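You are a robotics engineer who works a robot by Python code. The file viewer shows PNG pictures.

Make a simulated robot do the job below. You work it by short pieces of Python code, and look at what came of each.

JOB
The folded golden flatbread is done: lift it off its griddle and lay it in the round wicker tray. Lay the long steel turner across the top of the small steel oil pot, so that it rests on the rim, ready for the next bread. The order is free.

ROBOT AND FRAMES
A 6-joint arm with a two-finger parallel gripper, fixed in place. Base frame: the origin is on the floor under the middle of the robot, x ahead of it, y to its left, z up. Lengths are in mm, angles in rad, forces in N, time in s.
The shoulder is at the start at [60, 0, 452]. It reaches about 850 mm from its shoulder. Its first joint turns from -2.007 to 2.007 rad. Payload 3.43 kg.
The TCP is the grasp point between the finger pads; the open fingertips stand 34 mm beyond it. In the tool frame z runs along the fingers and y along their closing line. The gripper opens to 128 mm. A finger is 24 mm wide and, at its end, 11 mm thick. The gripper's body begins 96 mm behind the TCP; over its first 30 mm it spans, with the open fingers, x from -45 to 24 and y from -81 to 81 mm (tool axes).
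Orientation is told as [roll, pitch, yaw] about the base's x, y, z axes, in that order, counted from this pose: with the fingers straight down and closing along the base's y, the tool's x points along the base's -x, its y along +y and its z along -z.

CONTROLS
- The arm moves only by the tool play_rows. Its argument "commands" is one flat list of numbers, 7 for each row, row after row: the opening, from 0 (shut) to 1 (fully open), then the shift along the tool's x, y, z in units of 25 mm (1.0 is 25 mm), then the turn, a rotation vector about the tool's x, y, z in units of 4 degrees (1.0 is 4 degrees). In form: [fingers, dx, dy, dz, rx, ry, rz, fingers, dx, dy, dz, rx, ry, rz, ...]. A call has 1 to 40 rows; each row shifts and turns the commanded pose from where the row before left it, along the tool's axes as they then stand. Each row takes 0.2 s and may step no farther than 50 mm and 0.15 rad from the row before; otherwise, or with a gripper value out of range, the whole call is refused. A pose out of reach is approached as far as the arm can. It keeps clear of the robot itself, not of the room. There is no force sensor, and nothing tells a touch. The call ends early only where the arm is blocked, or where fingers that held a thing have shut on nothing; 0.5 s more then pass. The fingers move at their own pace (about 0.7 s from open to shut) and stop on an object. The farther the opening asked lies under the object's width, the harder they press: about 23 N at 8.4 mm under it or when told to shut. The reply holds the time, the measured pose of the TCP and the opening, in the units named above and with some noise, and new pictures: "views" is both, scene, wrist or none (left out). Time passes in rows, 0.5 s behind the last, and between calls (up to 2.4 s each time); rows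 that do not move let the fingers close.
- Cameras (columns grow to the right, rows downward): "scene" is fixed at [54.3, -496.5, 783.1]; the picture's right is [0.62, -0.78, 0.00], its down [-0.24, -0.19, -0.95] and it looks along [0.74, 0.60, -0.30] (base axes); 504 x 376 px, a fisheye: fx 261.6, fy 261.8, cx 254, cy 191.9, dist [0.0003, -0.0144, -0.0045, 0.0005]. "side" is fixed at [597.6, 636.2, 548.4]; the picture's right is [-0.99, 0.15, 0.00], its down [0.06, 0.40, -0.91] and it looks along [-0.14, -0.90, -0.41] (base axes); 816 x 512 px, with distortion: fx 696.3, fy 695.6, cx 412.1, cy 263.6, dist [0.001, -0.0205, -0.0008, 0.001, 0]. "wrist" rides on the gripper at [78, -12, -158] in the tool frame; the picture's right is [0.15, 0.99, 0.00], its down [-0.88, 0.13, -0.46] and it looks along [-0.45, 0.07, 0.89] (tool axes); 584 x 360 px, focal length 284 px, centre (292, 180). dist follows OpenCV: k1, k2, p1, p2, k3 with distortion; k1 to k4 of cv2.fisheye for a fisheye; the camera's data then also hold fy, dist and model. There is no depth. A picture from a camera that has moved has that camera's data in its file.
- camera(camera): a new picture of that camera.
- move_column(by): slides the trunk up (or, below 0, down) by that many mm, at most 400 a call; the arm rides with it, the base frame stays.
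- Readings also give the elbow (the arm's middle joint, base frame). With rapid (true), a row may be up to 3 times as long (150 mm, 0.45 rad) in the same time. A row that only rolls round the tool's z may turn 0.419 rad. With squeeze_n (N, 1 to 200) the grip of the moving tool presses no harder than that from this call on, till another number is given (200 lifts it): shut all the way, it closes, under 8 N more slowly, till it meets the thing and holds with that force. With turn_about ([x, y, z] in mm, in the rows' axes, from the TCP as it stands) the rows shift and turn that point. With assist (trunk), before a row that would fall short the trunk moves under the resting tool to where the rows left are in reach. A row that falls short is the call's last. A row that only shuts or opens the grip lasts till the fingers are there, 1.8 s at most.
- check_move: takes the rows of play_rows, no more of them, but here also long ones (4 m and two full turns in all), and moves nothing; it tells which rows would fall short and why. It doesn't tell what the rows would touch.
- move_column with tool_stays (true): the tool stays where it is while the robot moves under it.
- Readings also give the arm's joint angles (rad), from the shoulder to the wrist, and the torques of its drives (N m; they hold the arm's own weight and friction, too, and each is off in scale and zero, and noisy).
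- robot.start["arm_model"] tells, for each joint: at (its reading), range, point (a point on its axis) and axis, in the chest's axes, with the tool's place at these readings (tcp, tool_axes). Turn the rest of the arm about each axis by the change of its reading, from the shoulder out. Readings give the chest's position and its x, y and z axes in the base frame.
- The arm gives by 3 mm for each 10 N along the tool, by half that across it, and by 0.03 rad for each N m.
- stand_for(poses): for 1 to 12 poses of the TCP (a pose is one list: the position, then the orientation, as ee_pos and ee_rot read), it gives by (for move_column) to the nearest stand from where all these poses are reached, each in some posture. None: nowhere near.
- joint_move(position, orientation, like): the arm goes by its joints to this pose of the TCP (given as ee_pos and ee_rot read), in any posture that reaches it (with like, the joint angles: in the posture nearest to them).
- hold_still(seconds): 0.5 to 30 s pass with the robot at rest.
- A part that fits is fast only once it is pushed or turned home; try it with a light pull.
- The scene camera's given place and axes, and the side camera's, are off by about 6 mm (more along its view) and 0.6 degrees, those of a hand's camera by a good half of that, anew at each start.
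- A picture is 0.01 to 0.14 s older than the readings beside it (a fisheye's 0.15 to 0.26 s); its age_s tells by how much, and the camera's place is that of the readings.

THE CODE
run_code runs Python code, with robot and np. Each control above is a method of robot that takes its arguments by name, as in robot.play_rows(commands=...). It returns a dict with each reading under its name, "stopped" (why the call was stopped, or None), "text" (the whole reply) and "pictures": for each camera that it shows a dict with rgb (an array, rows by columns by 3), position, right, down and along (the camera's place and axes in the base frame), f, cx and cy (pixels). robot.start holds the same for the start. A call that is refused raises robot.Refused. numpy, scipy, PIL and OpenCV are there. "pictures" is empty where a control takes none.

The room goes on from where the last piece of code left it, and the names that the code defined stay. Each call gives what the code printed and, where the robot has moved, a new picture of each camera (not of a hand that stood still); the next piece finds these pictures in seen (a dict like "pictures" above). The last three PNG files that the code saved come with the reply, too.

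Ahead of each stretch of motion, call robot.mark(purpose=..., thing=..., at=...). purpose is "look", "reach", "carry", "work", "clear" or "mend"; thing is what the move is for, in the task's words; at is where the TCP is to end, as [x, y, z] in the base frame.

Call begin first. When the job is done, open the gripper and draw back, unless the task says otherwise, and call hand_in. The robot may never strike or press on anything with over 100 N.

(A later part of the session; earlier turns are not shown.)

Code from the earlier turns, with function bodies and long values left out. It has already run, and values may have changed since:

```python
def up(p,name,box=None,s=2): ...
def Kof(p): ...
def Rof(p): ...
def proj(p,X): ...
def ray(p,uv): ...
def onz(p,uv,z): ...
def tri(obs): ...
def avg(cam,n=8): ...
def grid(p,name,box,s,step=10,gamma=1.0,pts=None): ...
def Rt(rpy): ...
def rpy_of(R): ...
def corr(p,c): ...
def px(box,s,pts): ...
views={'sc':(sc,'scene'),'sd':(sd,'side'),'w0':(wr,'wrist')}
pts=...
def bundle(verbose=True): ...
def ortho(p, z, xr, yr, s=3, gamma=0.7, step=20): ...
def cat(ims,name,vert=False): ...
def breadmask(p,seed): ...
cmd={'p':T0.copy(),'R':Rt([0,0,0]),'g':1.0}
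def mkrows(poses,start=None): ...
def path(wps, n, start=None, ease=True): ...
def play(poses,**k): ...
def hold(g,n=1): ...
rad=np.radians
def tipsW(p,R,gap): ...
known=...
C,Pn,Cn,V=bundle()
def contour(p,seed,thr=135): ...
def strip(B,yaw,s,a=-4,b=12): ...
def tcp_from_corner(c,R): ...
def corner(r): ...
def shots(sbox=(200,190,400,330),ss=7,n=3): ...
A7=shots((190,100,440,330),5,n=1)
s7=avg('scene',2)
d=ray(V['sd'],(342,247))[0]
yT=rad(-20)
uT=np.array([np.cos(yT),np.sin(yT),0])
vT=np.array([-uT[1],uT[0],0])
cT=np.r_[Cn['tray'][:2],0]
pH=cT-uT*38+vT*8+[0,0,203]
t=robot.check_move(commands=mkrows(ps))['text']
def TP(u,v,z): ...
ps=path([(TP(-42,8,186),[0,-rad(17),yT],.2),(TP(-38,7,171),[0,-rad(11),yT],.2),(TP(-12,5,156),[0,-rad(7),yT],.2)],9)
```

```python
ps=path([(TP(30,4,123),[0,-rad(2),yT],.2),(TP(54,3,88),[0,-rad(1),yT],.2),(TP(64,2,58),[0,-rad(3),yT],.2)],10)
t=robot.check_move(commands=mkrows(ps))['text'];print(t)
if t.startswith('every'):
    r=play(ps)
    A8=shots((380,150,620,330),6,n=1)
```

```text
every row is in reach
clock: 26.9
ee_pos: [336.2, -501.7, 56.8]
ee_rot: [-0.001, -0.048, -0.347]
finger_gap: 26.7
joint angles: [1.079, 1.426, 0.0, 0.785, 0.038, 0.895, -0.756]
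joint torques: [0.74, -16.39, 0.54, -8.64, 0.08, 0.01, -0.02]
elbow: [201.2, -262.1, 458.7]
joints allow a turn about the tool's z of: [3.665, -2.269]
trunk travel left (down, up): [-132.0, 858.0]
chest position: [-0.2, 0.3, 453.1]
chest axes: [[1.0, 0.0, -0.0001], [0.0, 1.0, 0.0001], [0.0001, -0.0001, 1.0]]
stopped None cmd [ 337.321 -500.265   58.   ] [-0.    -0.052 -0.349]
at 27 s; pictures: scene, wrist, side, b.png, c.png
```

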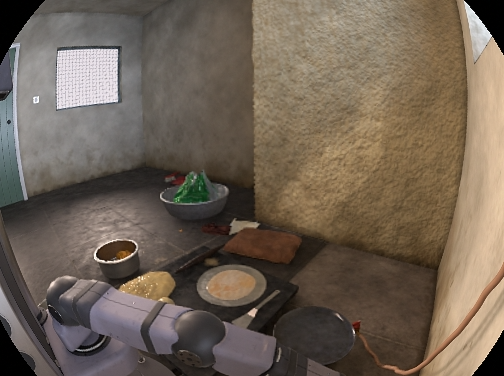

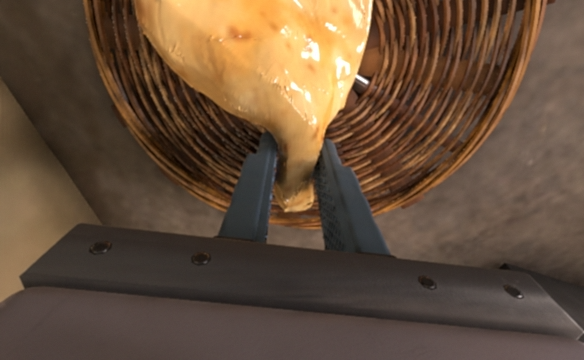

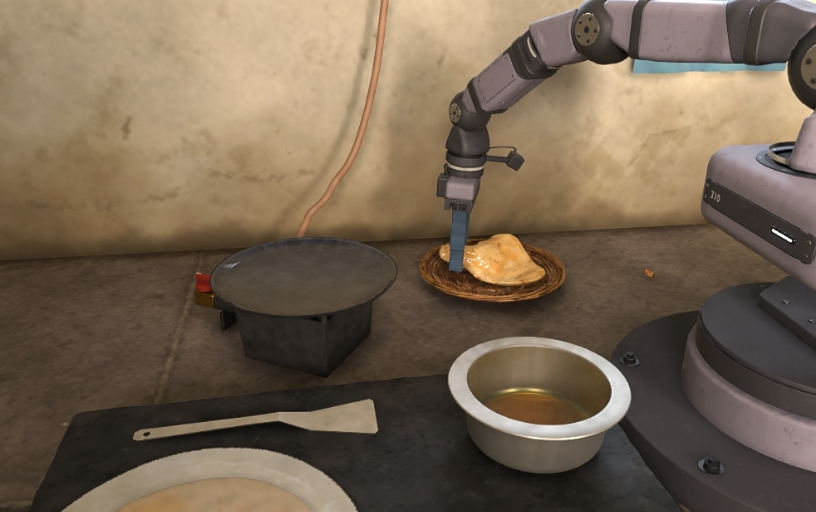

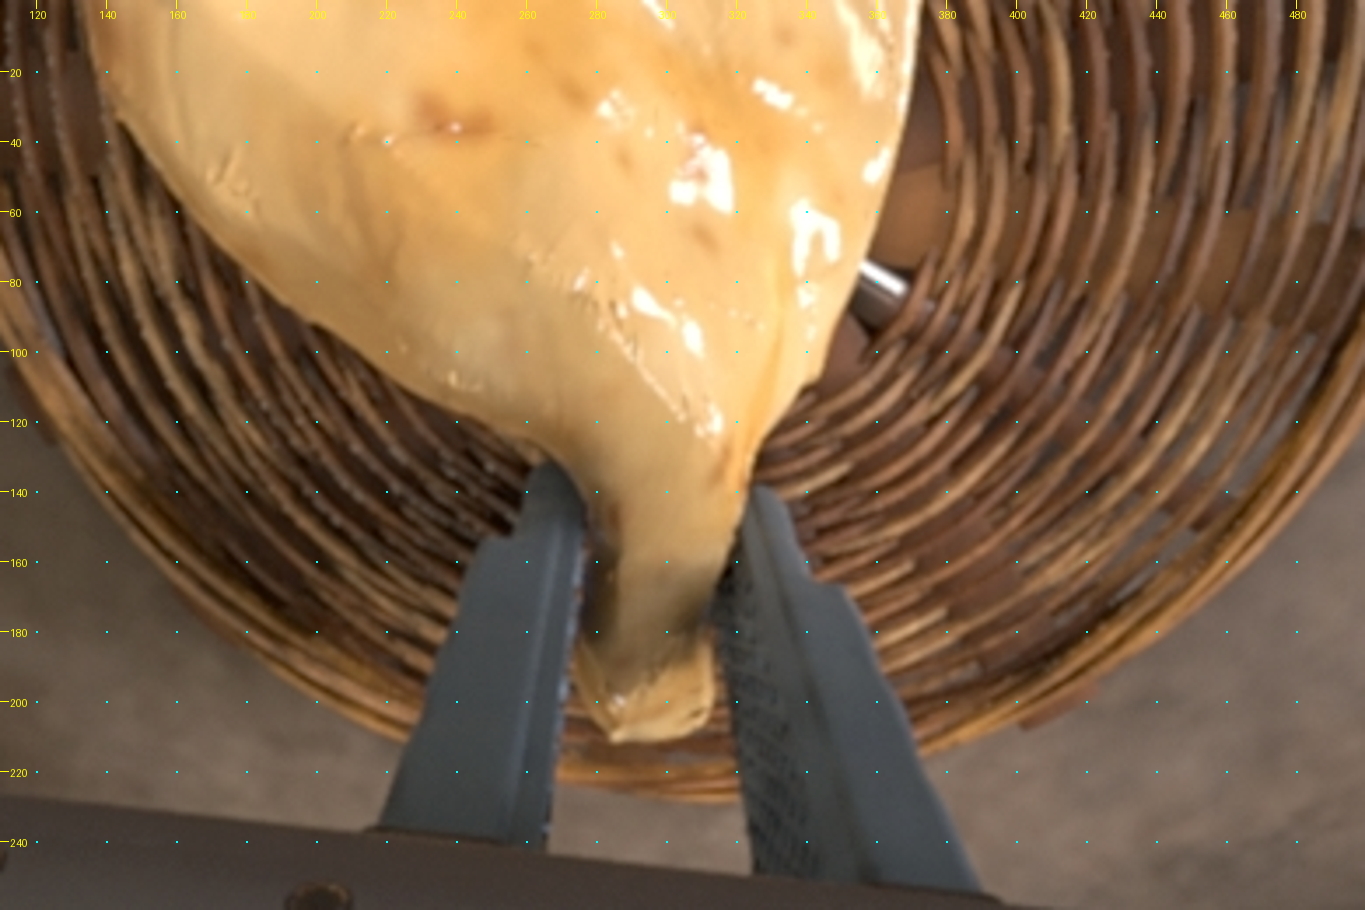

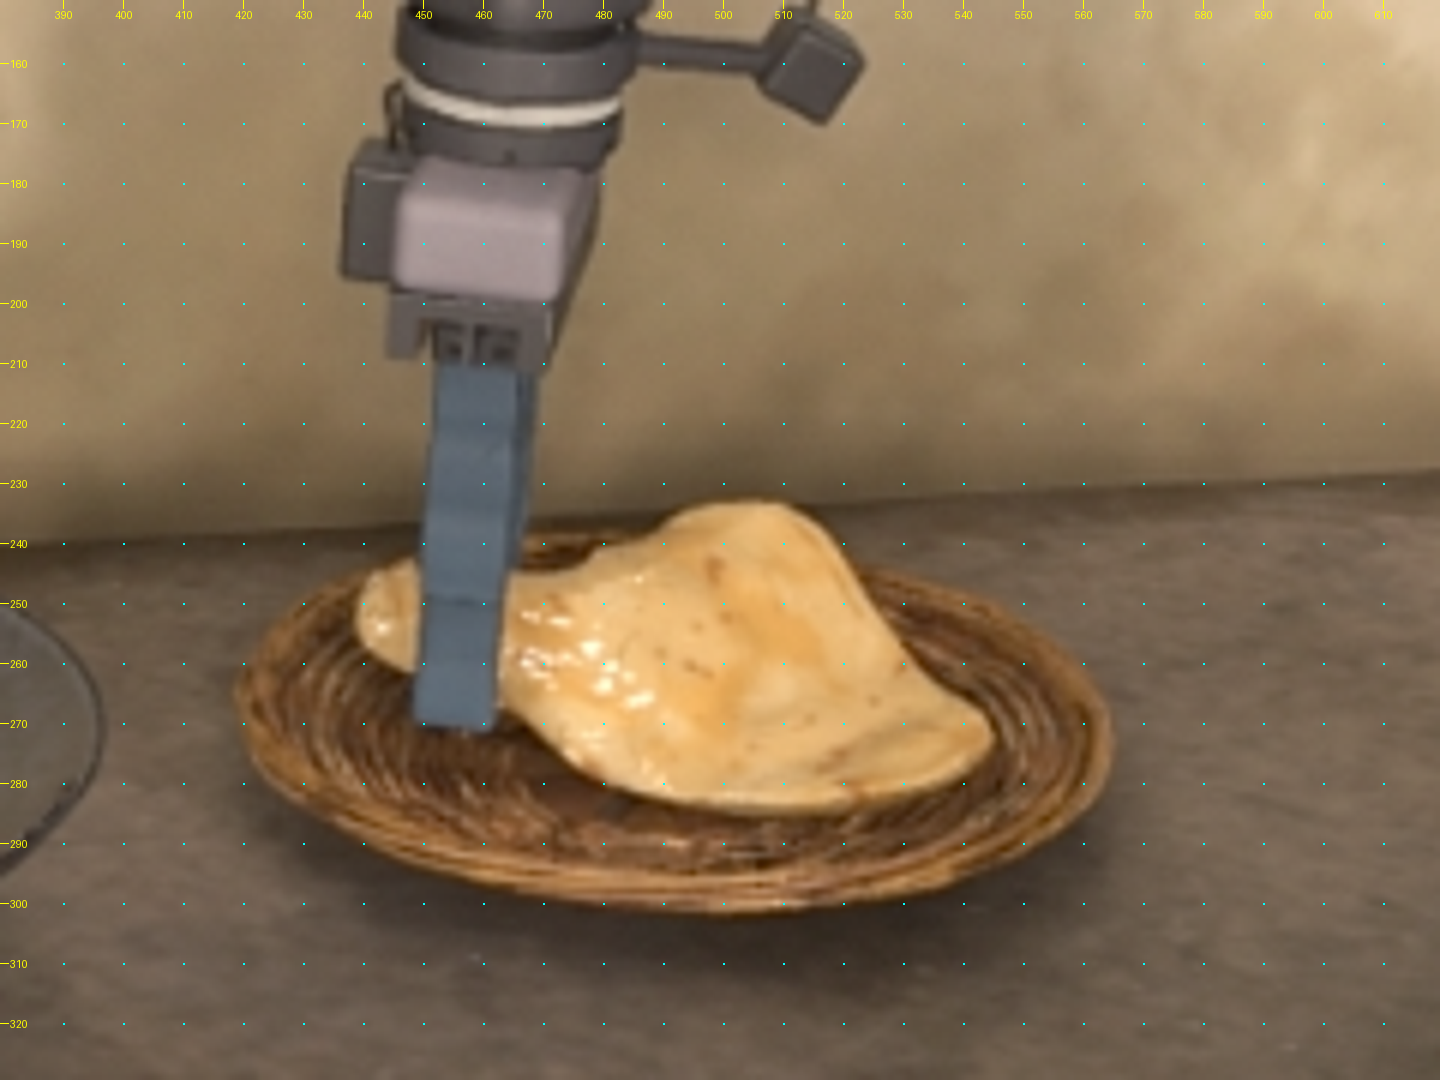

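```python
robot.mark(purpose='clear',thing='folded golden flatbread',at=[float(a) for a in TP(64,2,100)])
R=cmd['R'];ps=[(TP(64,2,z),R,g) for z,g in((58.3,.32),(58.6,.46),(59,.6),(60,.74),(61.5,.88),(64,1),(68,1),(76,1),(88,1),(100,1))]
r=play(ps)
A8=shots((380,150,620,330),6,n=1)
```

```text
clock: 30.0
ee_pos: [336.5, -500.7, 99.4]
ee_rot: [0.001, -0.058, -0.345]
finger_gap: 127.6
joint angles: [1.082, 1.297, 0.0, 0.899, 0.051, 0.904, -0.766]
joint torques: [0.68, -15.32, 0.69, -9.35, 0.12, 0.06, -0.08]
elbow: [199.2, -259.4, 498.0]
joints allow a turn about the tool's z of: [3.665, -2.269]
trunk travel left (down, up): [-132.0, 858.0]
chest position: [-0.2, 0.3, 453.1]
chest axes: [[1.0, 0.0, 0.0], [0.0, 1.0, 0.0], [0.0, 0.0, 1.0]]
stopped None cmd [ 337.321 -500.265  100.   ] [-0.    -0.052 -0.349]
at 30 s; pictures: scene, wrist, side, b.png, c.png
```

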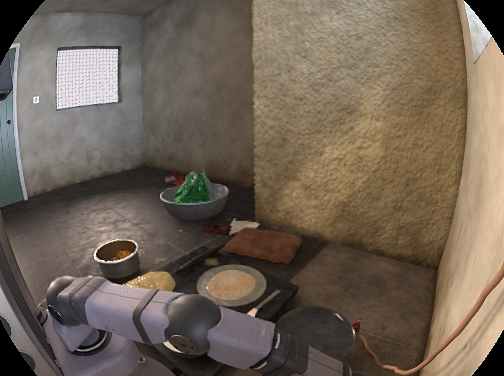

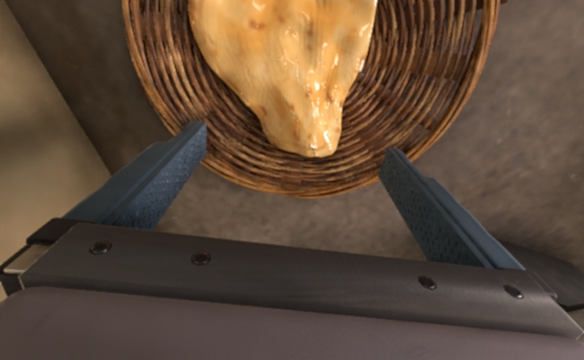

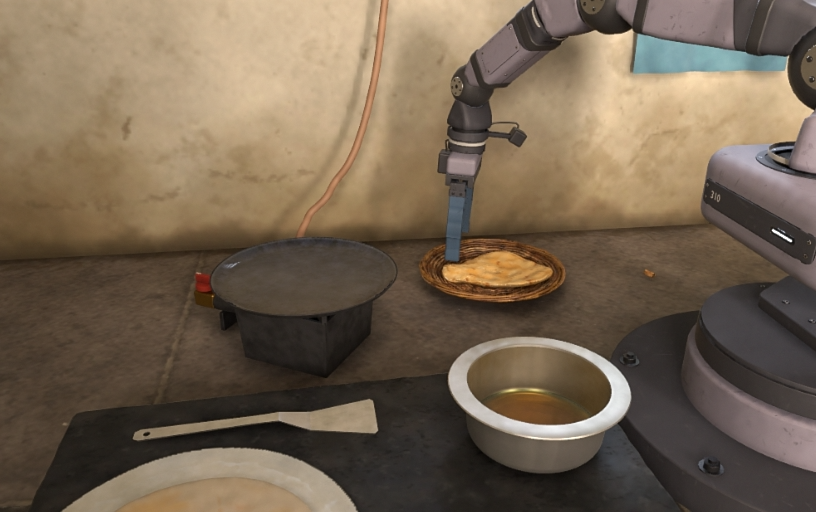

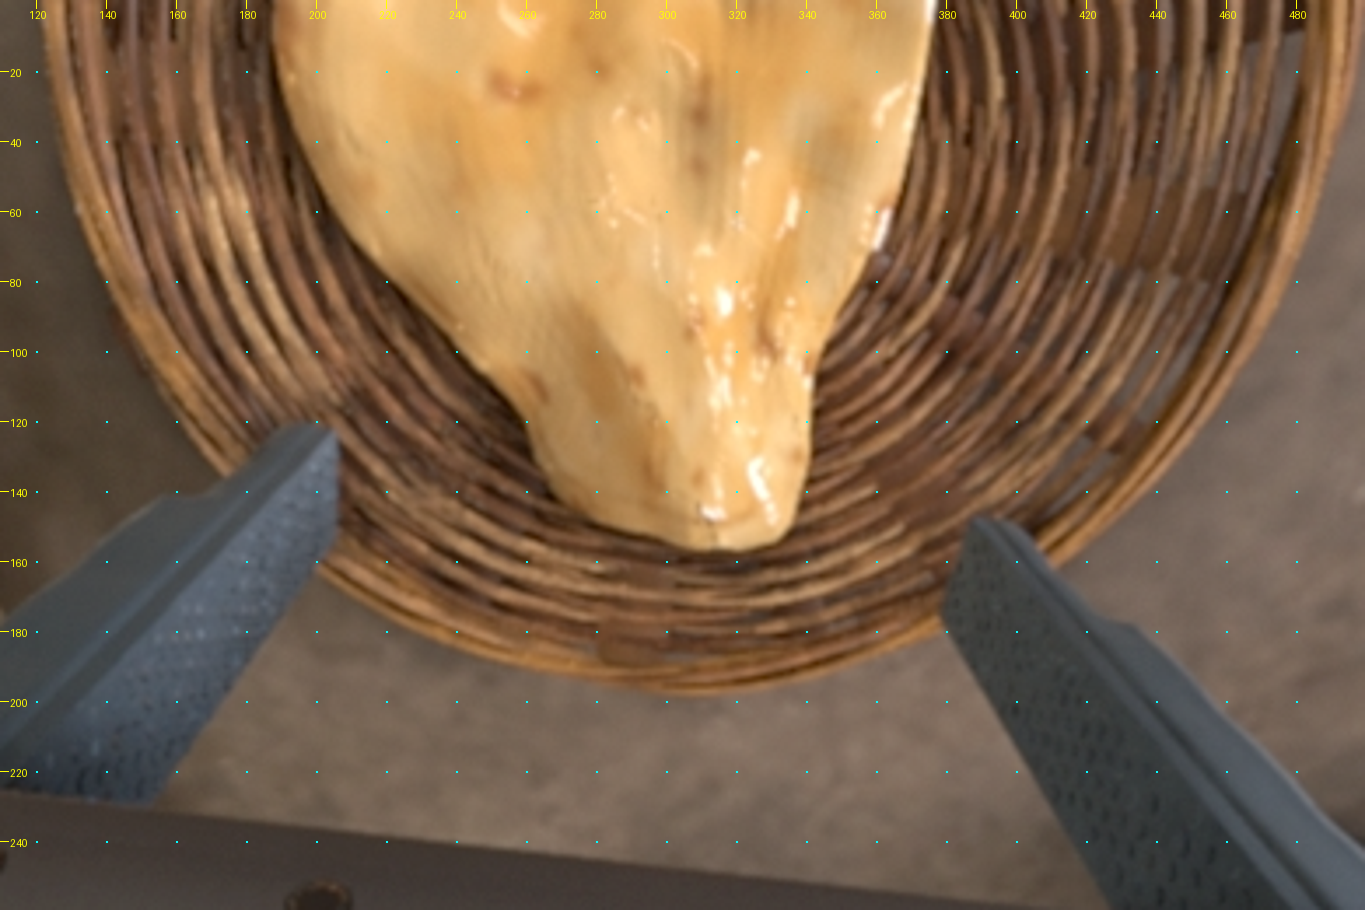

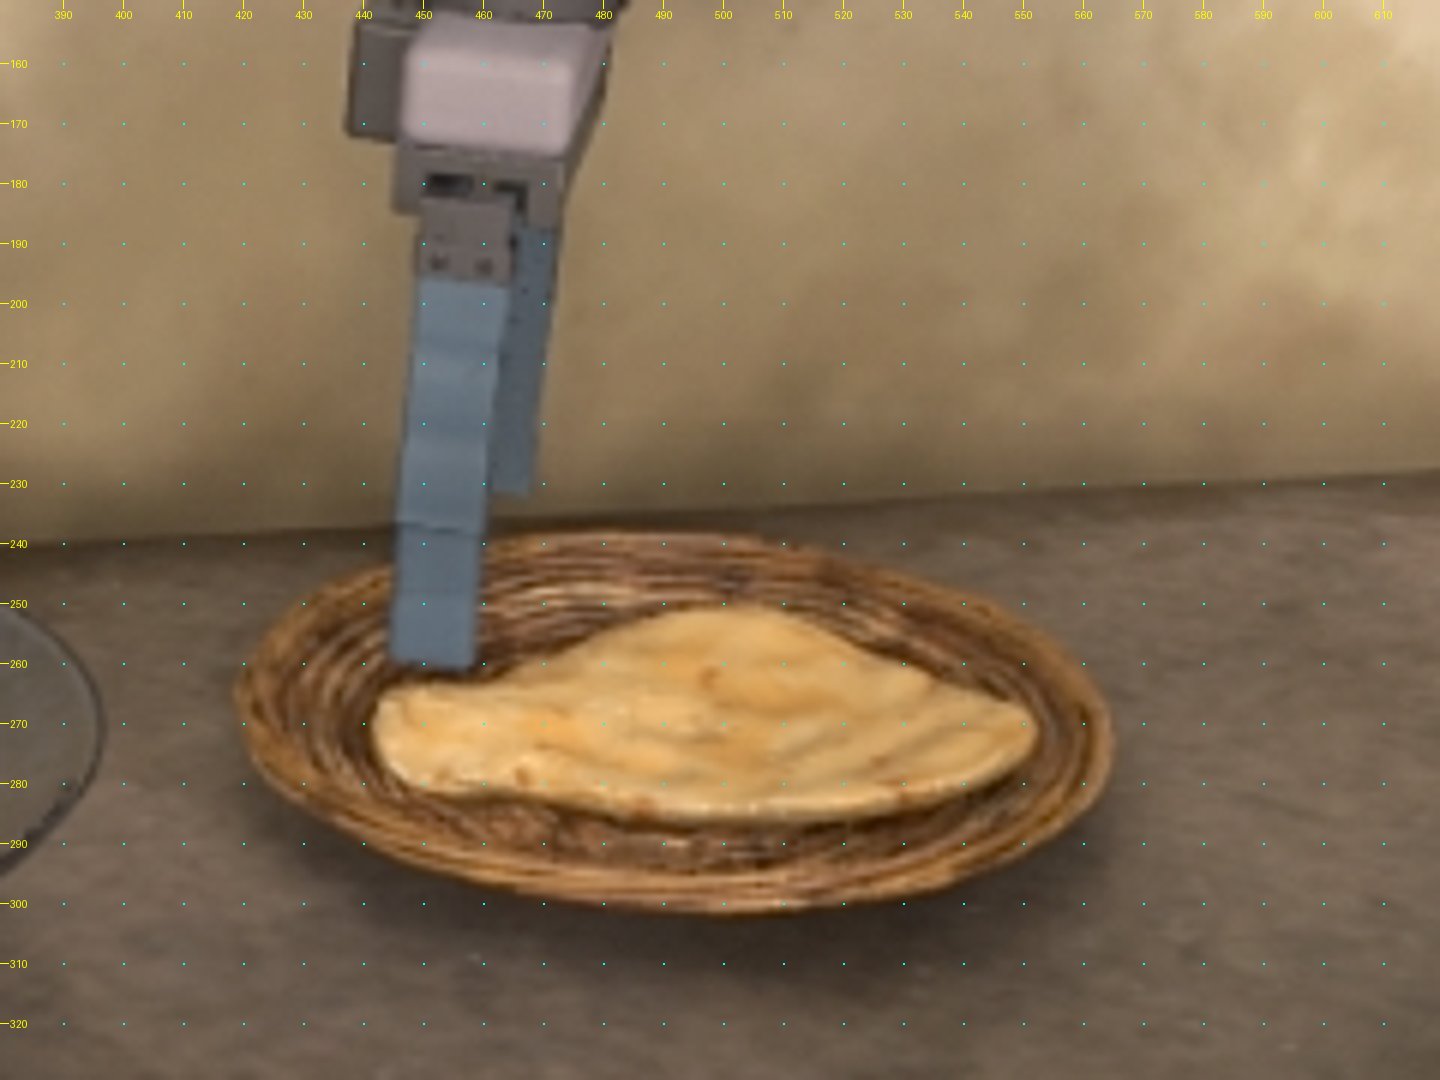

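```python
C,Pn,Cn,V=bundle(False)
print({n:Pn[n].round(1) for n in('bt+','bt-','br+','br-','n+','n-','hole')},Cn)
d=ray(V['sd'],(702,205))[0]
for y in(-50,0,50): print('chest',V['sd']['position']+d*(y-V['sd']['position'][1])/d[1])
d=ray(V['sd'],(682,375))[0]
for y in(-50,0): print('column',V['sd']['position']+d*(y-V['sd']['position'][1])/d[1])
robot.mark(purpose='reach',thing='long steel turner',at=[657,-28,92])
rpS=[0,-rad(6),rad(0)]
ps=path([([365,-450,180],[0,-rad(3),rad(-18)],.9),([490,-240,235],[0,-rad(4),rad(-10)],.6),([615,-65,195],[0,-rad(5.5),rad(-2)],.33),([650,-28,140],rpS,.3)],20)
t=robot.check_move(commands=mkrows(ps))['text'];print(t)
if t.startswith('every'):
    r=play(ps)
    A9={c:avg(c,4) for c in('side','wrist')}
    w3=corr(A9['wrist'],C['wrist']);W3=tipsW(np.array(r['ee_pos']),Rt(r['ee_rot']),r['finger_gap'])
    nm=('br+','br-','n+','n-','hole');print(proj(w3,[Pn[n] for n in nm]))
    grid(w3,'a.png',(200,20,420,260),5,gamma=.8,pts=proj(w3,[Pn[n] for n in nm]))
    s1=corr(A9['side'],C['side']);grid(s1,'c.png',(120,320,400,470),6,gamma=.7,pts=proj(s1,W3))
```

```text
{'bt+': array([536.5,   4.2,  55.8]), 'bt-': array([536.4, -60.9,  55.5]), 'br+': array([610.1, -10.3,  56.2]), 'br-': array([610.2, -45.6,  55.8]), 'n+': array([645.1, -19.3,  65.7]), 'n-': array([645.4, -36.6,  65.7]), 'hole': array([790.6, -26.1,  58.1])} {'pot': array([364.568,  32.994, 126.109,  97.476]), 'grid': array([ 609.793, -293.7  ,  123.636,  134.804]), 'tray': array([ 276.472, -480.232,   26.639,  134.145])}
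chest [158.078 -50.    288.84 ]
chest [189.904   0.    307.634]
chest [221.73   50.    326.428]
column [141.759 -50.     60.23 ]
column [174.771   0.     95.633]
every row is in reach
Traceback (most recent call last):
  File "code24", line 13, in <module>
    r=play(ps)
  File "code7", line 23, in play
    r=robot.play_rows(commands=mkrows(poses),**k)
Refused: row 9 steps farther than a row can; nothing moved
at 30 s; pictures: scene, wrist, side
```

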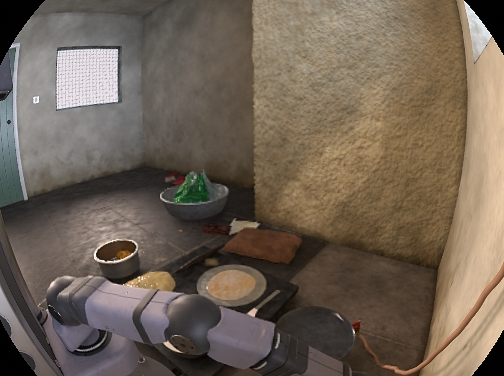

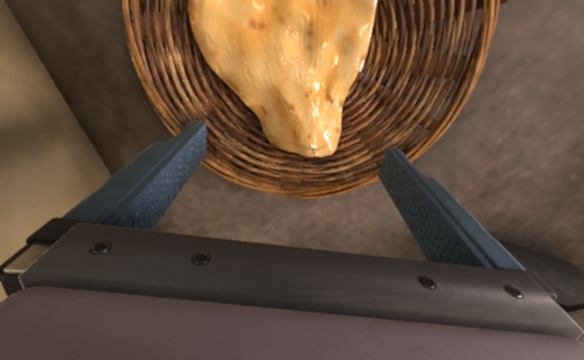

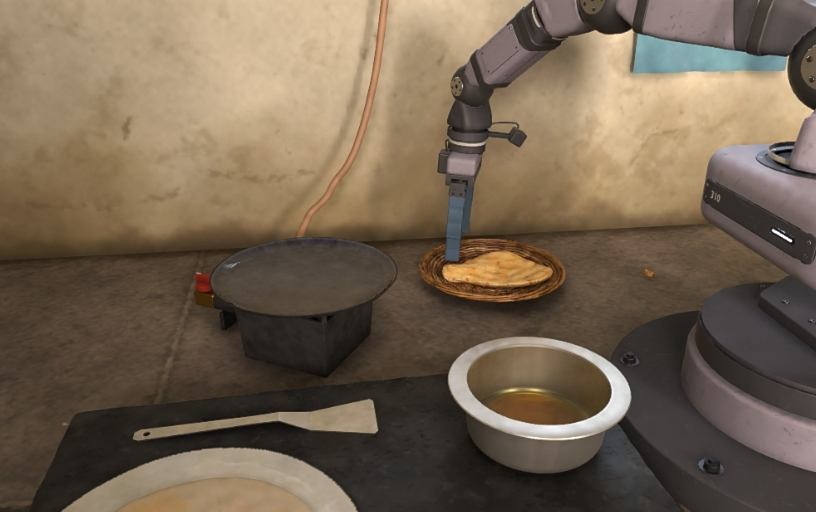

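```python
robot.mark(purpose='reach',thing='long steel turner',at=[657,-28,92])
ps=path([([365,-450,180],[0,-rad(3),rad(-18)],.9),([490,-240,235],[0,-rad(4),rad(-10)],.6),([615,-65,195],[0,-rad(5.5),rad(-2)],.33),([650,-28,140],rpS,.3)],25)
r=play(ps)
A9={c:avg(c,4) for c in('side','wrist')}
w3=corr(A9['wrist'],C['wrist']);W3=tipsW(np.array(r['ee_pos']),Rt(r['ee_rot']),r['finger_gap'])
nm=('br+','br-','n+','n-','hole');print(proj(w3,[Pn[n] for n in nm]))
grid(w3,'a.png',(200,20,420,260),5,gamma=.8,pts=proj(w3,[Pn[n] for n in nm]))
s1=corr(A9['side'],C['side']);grid(s1,'c.png',(120,320,400,470),6,gamma=.7,pts=proj(s1,W3))
```

```text
clock: 35.4
ee_pos: [649.2, -29.5, 140.1]
ee_rot: [0.001, -0.101, -0.007]
finger_gap: 39.0
joint angles: [0.051, 1.216, 0.0, 0.922, 0.005, 0.902, -0.047]
joint torques: [0.75, -16.02, 0.57, -8.99, 0.16, -0.19, -0.05]
elbow: [350.5, -14.8, 522.6]
joints allow a turn about the tool's z of: [2.967, -2.967]
trunk travel left (down, up): [-132.0, 858.0]
chest position: [-0.2, 0.3, 453.1]
chest axes: [[1.0, 0.0, 0.0], [0.0, 1.0, 0.0], [0.0, 0.0, 1.0]]
stopped None cmd [650. -28. 140.] [ 0.    -0.105  0.   ]
[[326.923  76.831]
 [282.546  70.362]
 [308.705 121.511]
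 [287.87  119.031]
 [280.901 239.355]]
at 35 s; pictures: scene, wrist, side, a.png, c.png
```

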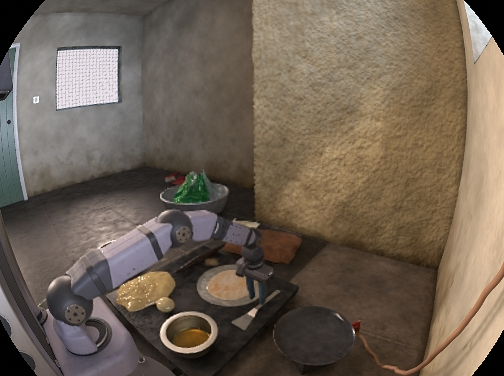

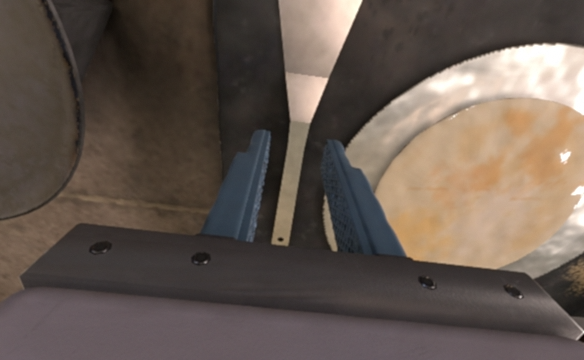

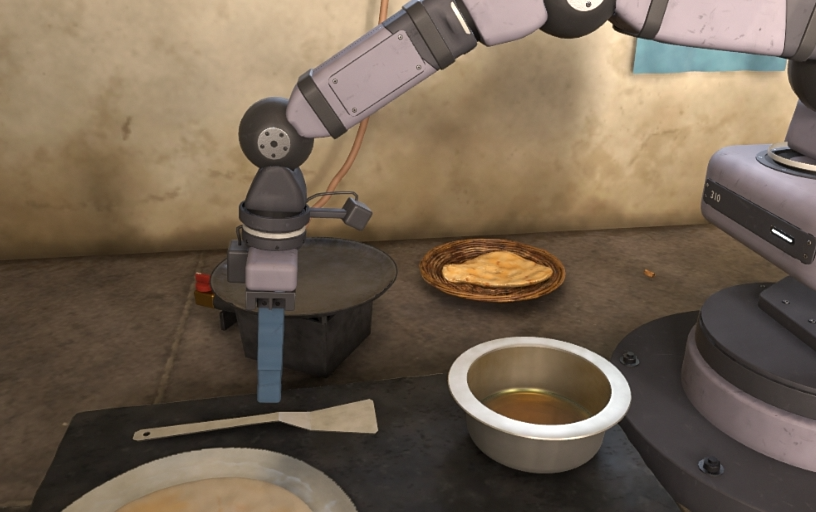

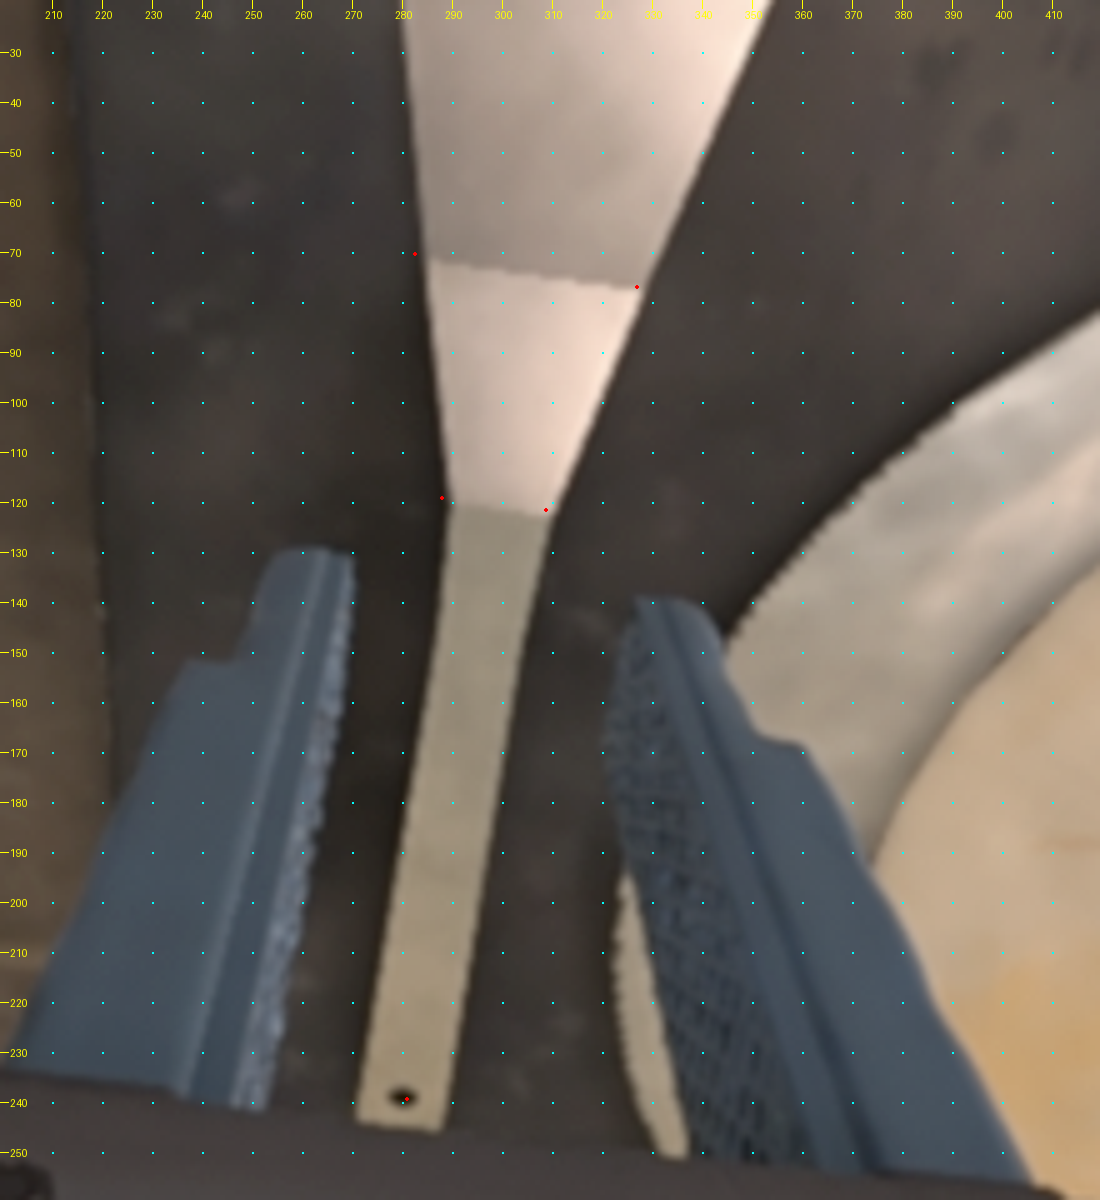

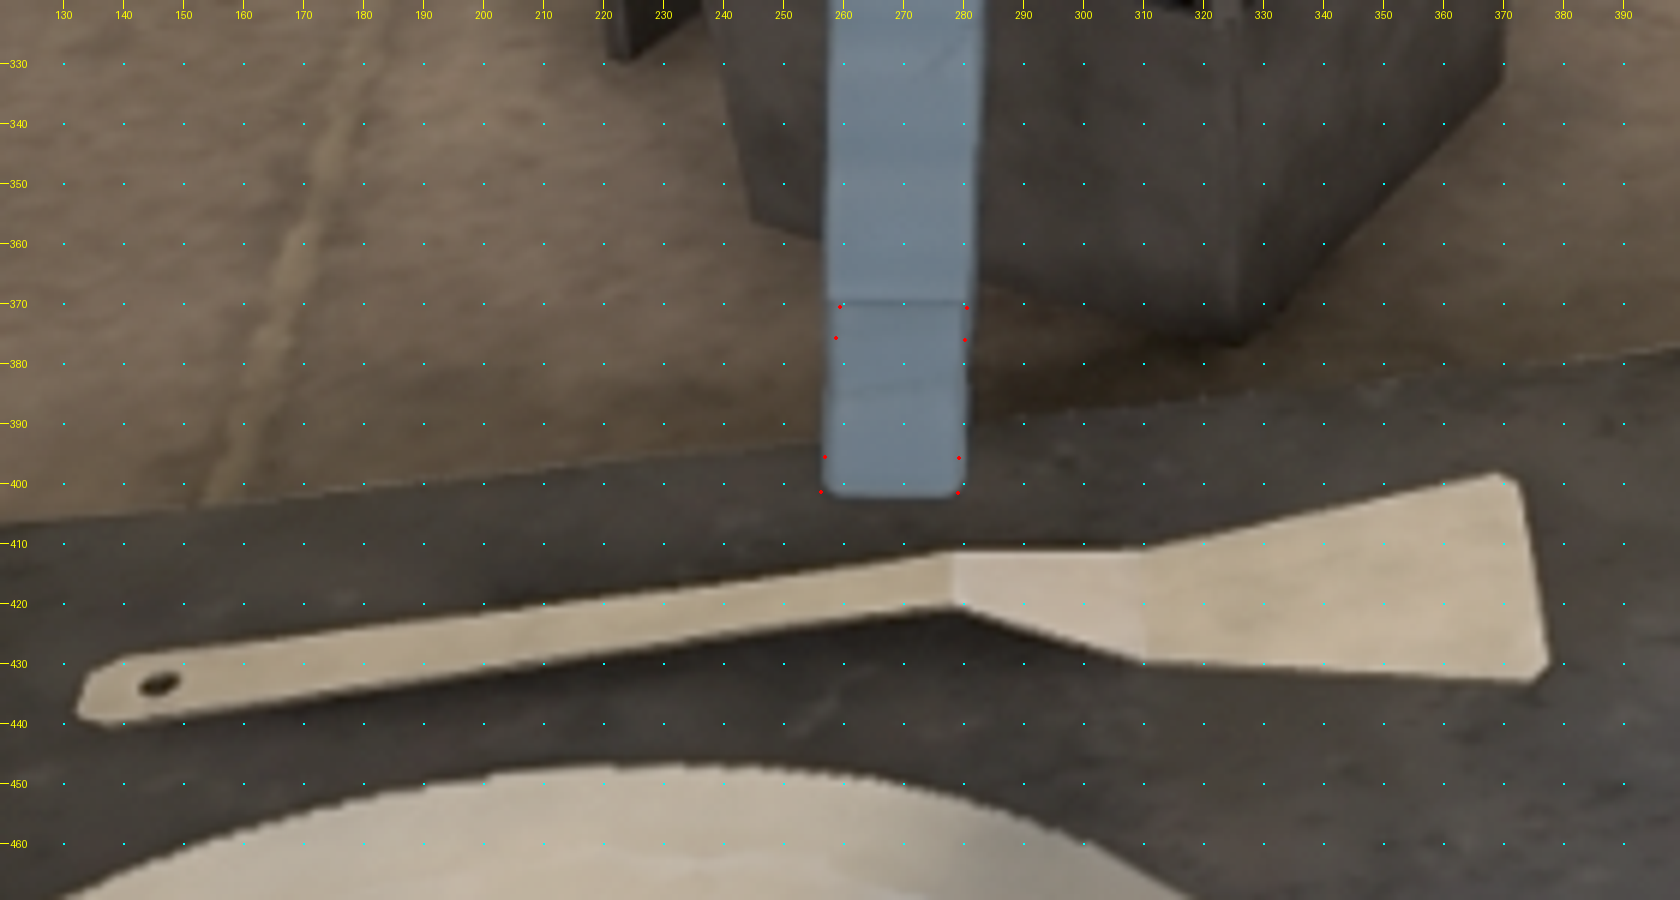

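```python
views['w3']=(A9['wrist'],'wrist')
for n,uv in {'br+':(328.4,77.6),'br-':(284.5,71.3),'n+':(310,122.7),'n-':(289.3,120),'hole':(280.2,239)}.items(): pts[n].append(('w3',uv))
known+=[('sd',W3[6],(280,402.3),.6),('sd',W3[7],(256.6,402.2),.6)]
C,Pn,Cn,V=bundle(False)
print({n:Pn[n].round(1) for n in('bt+','bt-','br+','br-','n+','n-','hole')},Cn)
print(onz(V['sd'],[(133,435),(375.3,415)],56))
print('plate edge',onz(V['w3'],[(345,146),(323,210),(330,250),(380,107)],60))
```

```text
{'bt+': array([537. ,   4.5,  56.3]), 'bt-': array([536.9, -60.6,  55.9]), 'br+': array([610.5,  -9.7,  56.9]), 'br-': array([610.7, -44.8,  56.4]), 'n+': array([645.6, -18.7,  66.6]), 'n-': array([645.9, -36. ,  66.4]), 'hole': array([791.3, -27.4,  57.7])} {'pot': array([365.036,  33.399, 126.523,  97.496]), 'grid': array([ 609.995, -293.473,  123.943,  134.811]), 'tray': array([ 276.779, -479.489,   26.442,  134.011])}
[[805.955 -29.081  56.   ]
 [535.144 -27.559  56.   ]]
plate edge [[665.674  16.615  60.   ]
 [740.718  11.515  60.   ]
 [797.68   30.951  60.   ]
 [626.876  36.593  60.   ]]
at 35 s; pictures: none, as the robot has not moved
```

```python
pS=np.array([656.8,-27.3,92.8])
r=play(path([(pS,rpS,.28)],6))
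print(corner(r))
if r['joint torques'][1]<-14.5:
    r=play(hold(0.0),squeeze_n=22)
rg=r
A10=shots((120,340,400,470),6,n=2)
```

```text
clock: 36.9
ee_pos: [656.4, -27.8, 93.4]
ee_rot: [0.001, -0.1, 0.002]
finger_gap: 35.9
joint angles: [0.049, 1.374, 0.0, 0.764, 0.007, 0.902, -0.054]
joint torques: [0.91, -16.47, 0.63, -9.39, 0.13, -0.18, -0.08]
elbow: [357.1, -16.4, 474.1]
joints allow a turn about the tool's z of: [2.967, -2.967]
trunk travel left (down, up): [-132.0, 858.0]
chest position: [-0.2, 0.3, 453.1]
chest axes: [[1.0, 0.0, 0.0], [0.0, 1.0, 0.0], [0.0, 0.0, 1.0]]
stopped None cmd [656.8 -27.3  92.8] [ 0.    -0.105  0.   ]
[[647.892 -45.733  58.354]
 [647.817  -9.833  58.39 ]]
clock: 37.4
ee_pos: [657.5, -27.1, 92.5]
ee_rot: [0.001, -0.101, 0.002]
finger_gap: 17.3
joint angles: [0.047, 1.377, 0.0, 0.757, 0.007, 0.908, -0.054]
joint torques: [1.21, -16.22, 0.53, -9.4, 0.12, -0.14, -0.08]
elbow: [355.5, -12.0, 475.8]
joints allow a turn about the tool's z of: [2.967, -2.967]
trunk travel left (down, up): [-132.0, 858.0]
chest position: [-0.2, 0.3, 453.1]
chest axes: [[1.0, 0.0, 0.0], [0.0, 1.0, 0.0], [0.0, 0.0, 1.0]]
stopped None cmd [656.8 -27.3  92.8] [ 0.    -0.105  0.   ]
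at 37 s; pictures: scene, wrist, side, b.png, c.png
```

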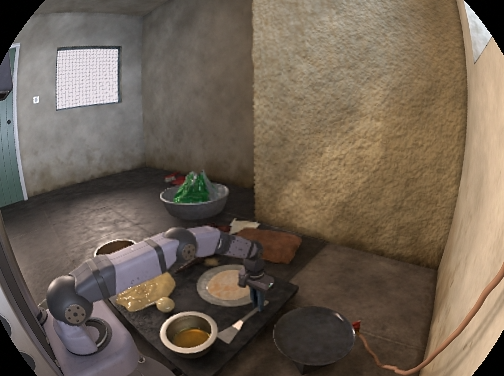

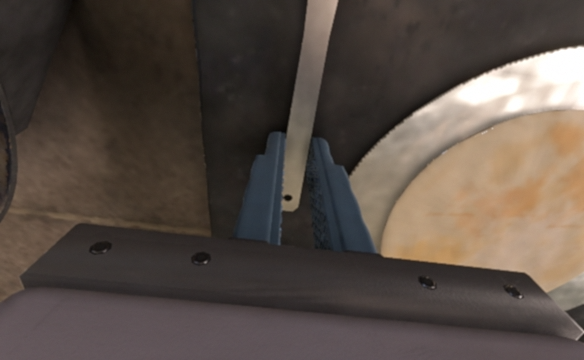

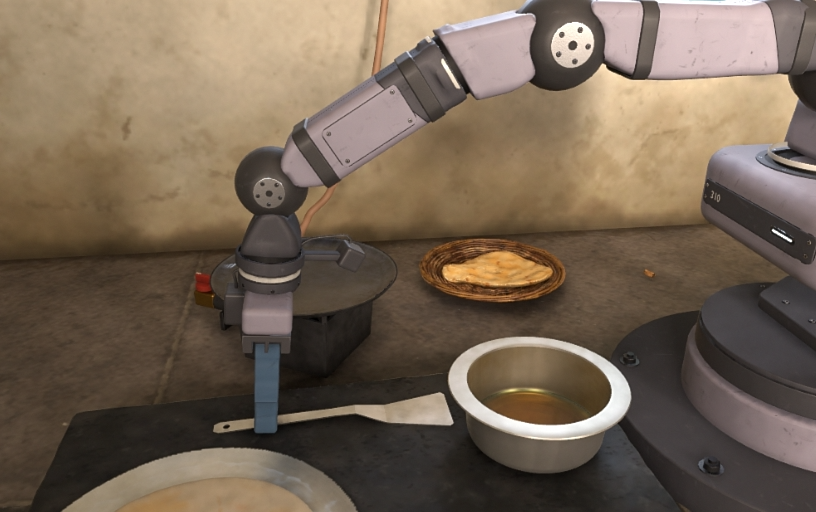

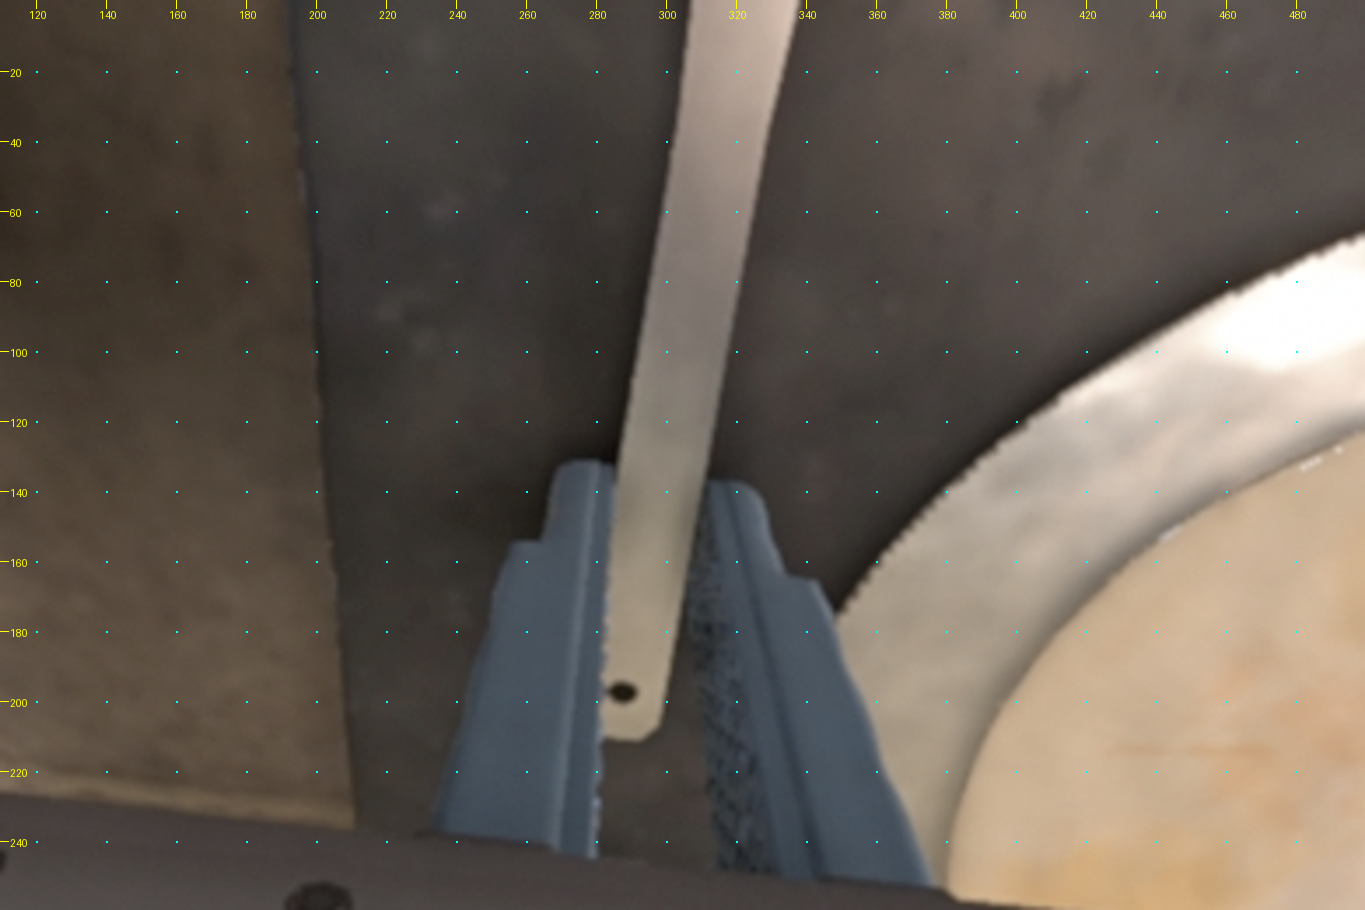

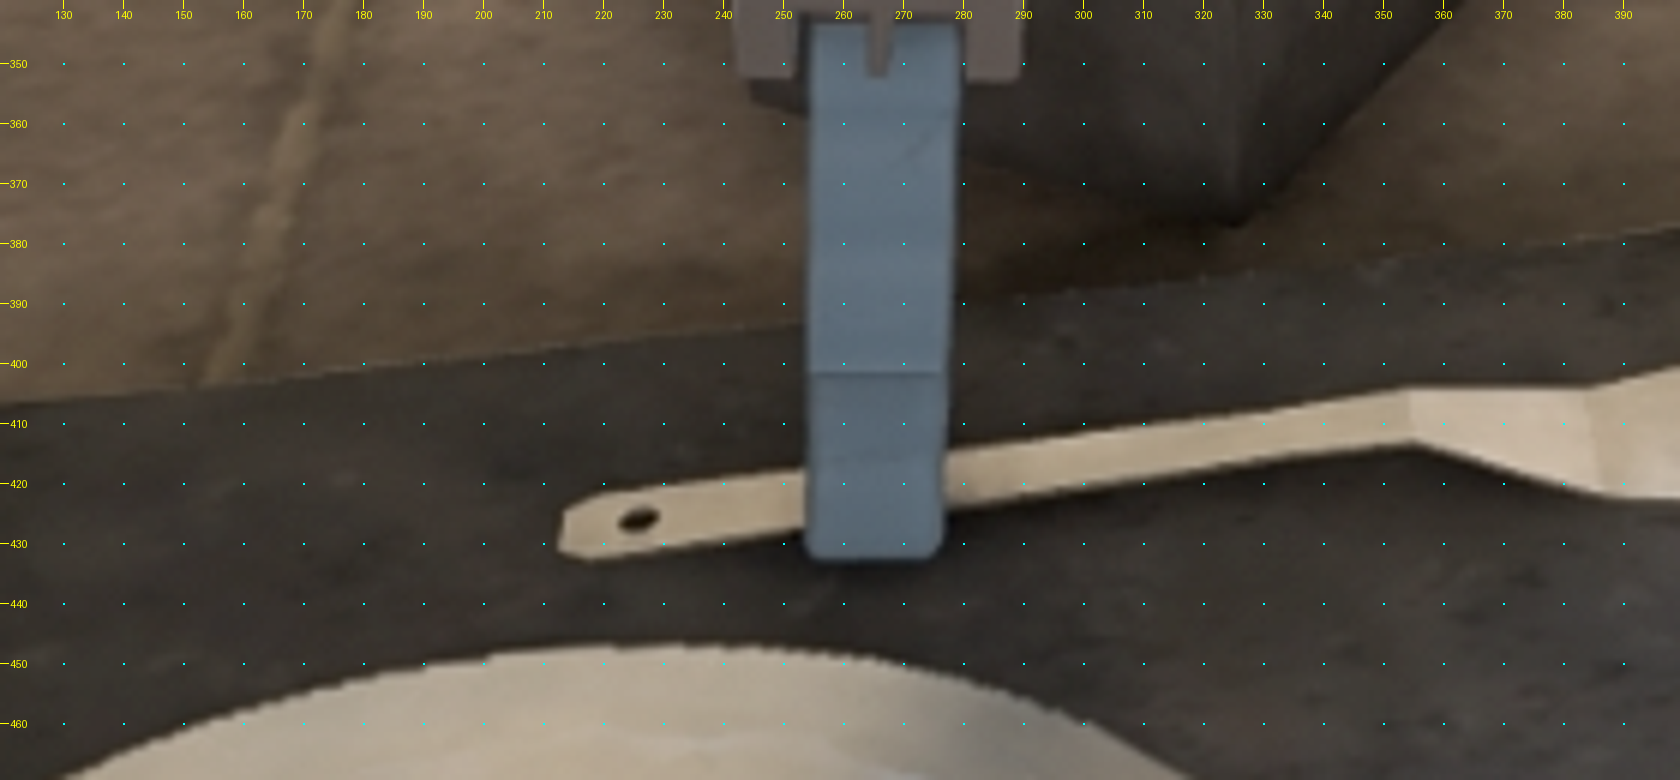

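```python
A11={c:avg(c,3) for c in('scene','side','wrist')}
r=robot.hold_still(seconds=.5);print(r['text'])
A12={c:avg(c,3) for c in('scene','side','wrist')}
a=np.linspace(0,2*np.pi,60);c=Cn['pot'];ring=np.c_[c[0]+c[3]*np.cos(a),c[1]+c[3]*np.sin(a),np.full(60,c[2])]
grid(A12['side'],'a.png',(200,325,640,480),4,gamma=.7,pts=proj(V['sd'],ring))
grid(A12['scene'],'b.png',(150,270,290,365),11,gamma=.7,pts=proj(V['sc'],ring))
grid(A12['wrist'],'c.png',(240,100,360,250),8,gamma=.7)
print(np.abs(A11['side']['rgb'][380:440,200:460].astype(int)-A12['side']['rgb'][380:440,200:460]).max(), np.abs(A10['side']['rgb'][380:440,200:460].astype(int)-A12['side']['rgb'][380:440,200:460]).max())
```

```text
clock: 37.9
ee_pos: [657.5, -27.3, 92.6]
ee_rot: [0.001, -0.101, 0.002]
finger_gap: 17.3
joint angles: [0.049, 1.377, 0.0, 0.757, 0.007, 0.906, -0.054]
joint torques: [0.95, -16.07, 0.42, -9.29, 0.07, -0.12, -0.05]
elbow: [355.5, -12.0, 475.8]
trunk travel left (down, up): [-132.0, 858.0]
chest position: [-0.2, 0.3, 453.1]
chest axes: [[1.0, 0.0, 0.0], [0.0, 1.0, 0.0], [0.0, 0.0, 1.0]]
46 47
at 38 s; pictures: scene, wrist, side, a.png, b.png, c.png
```

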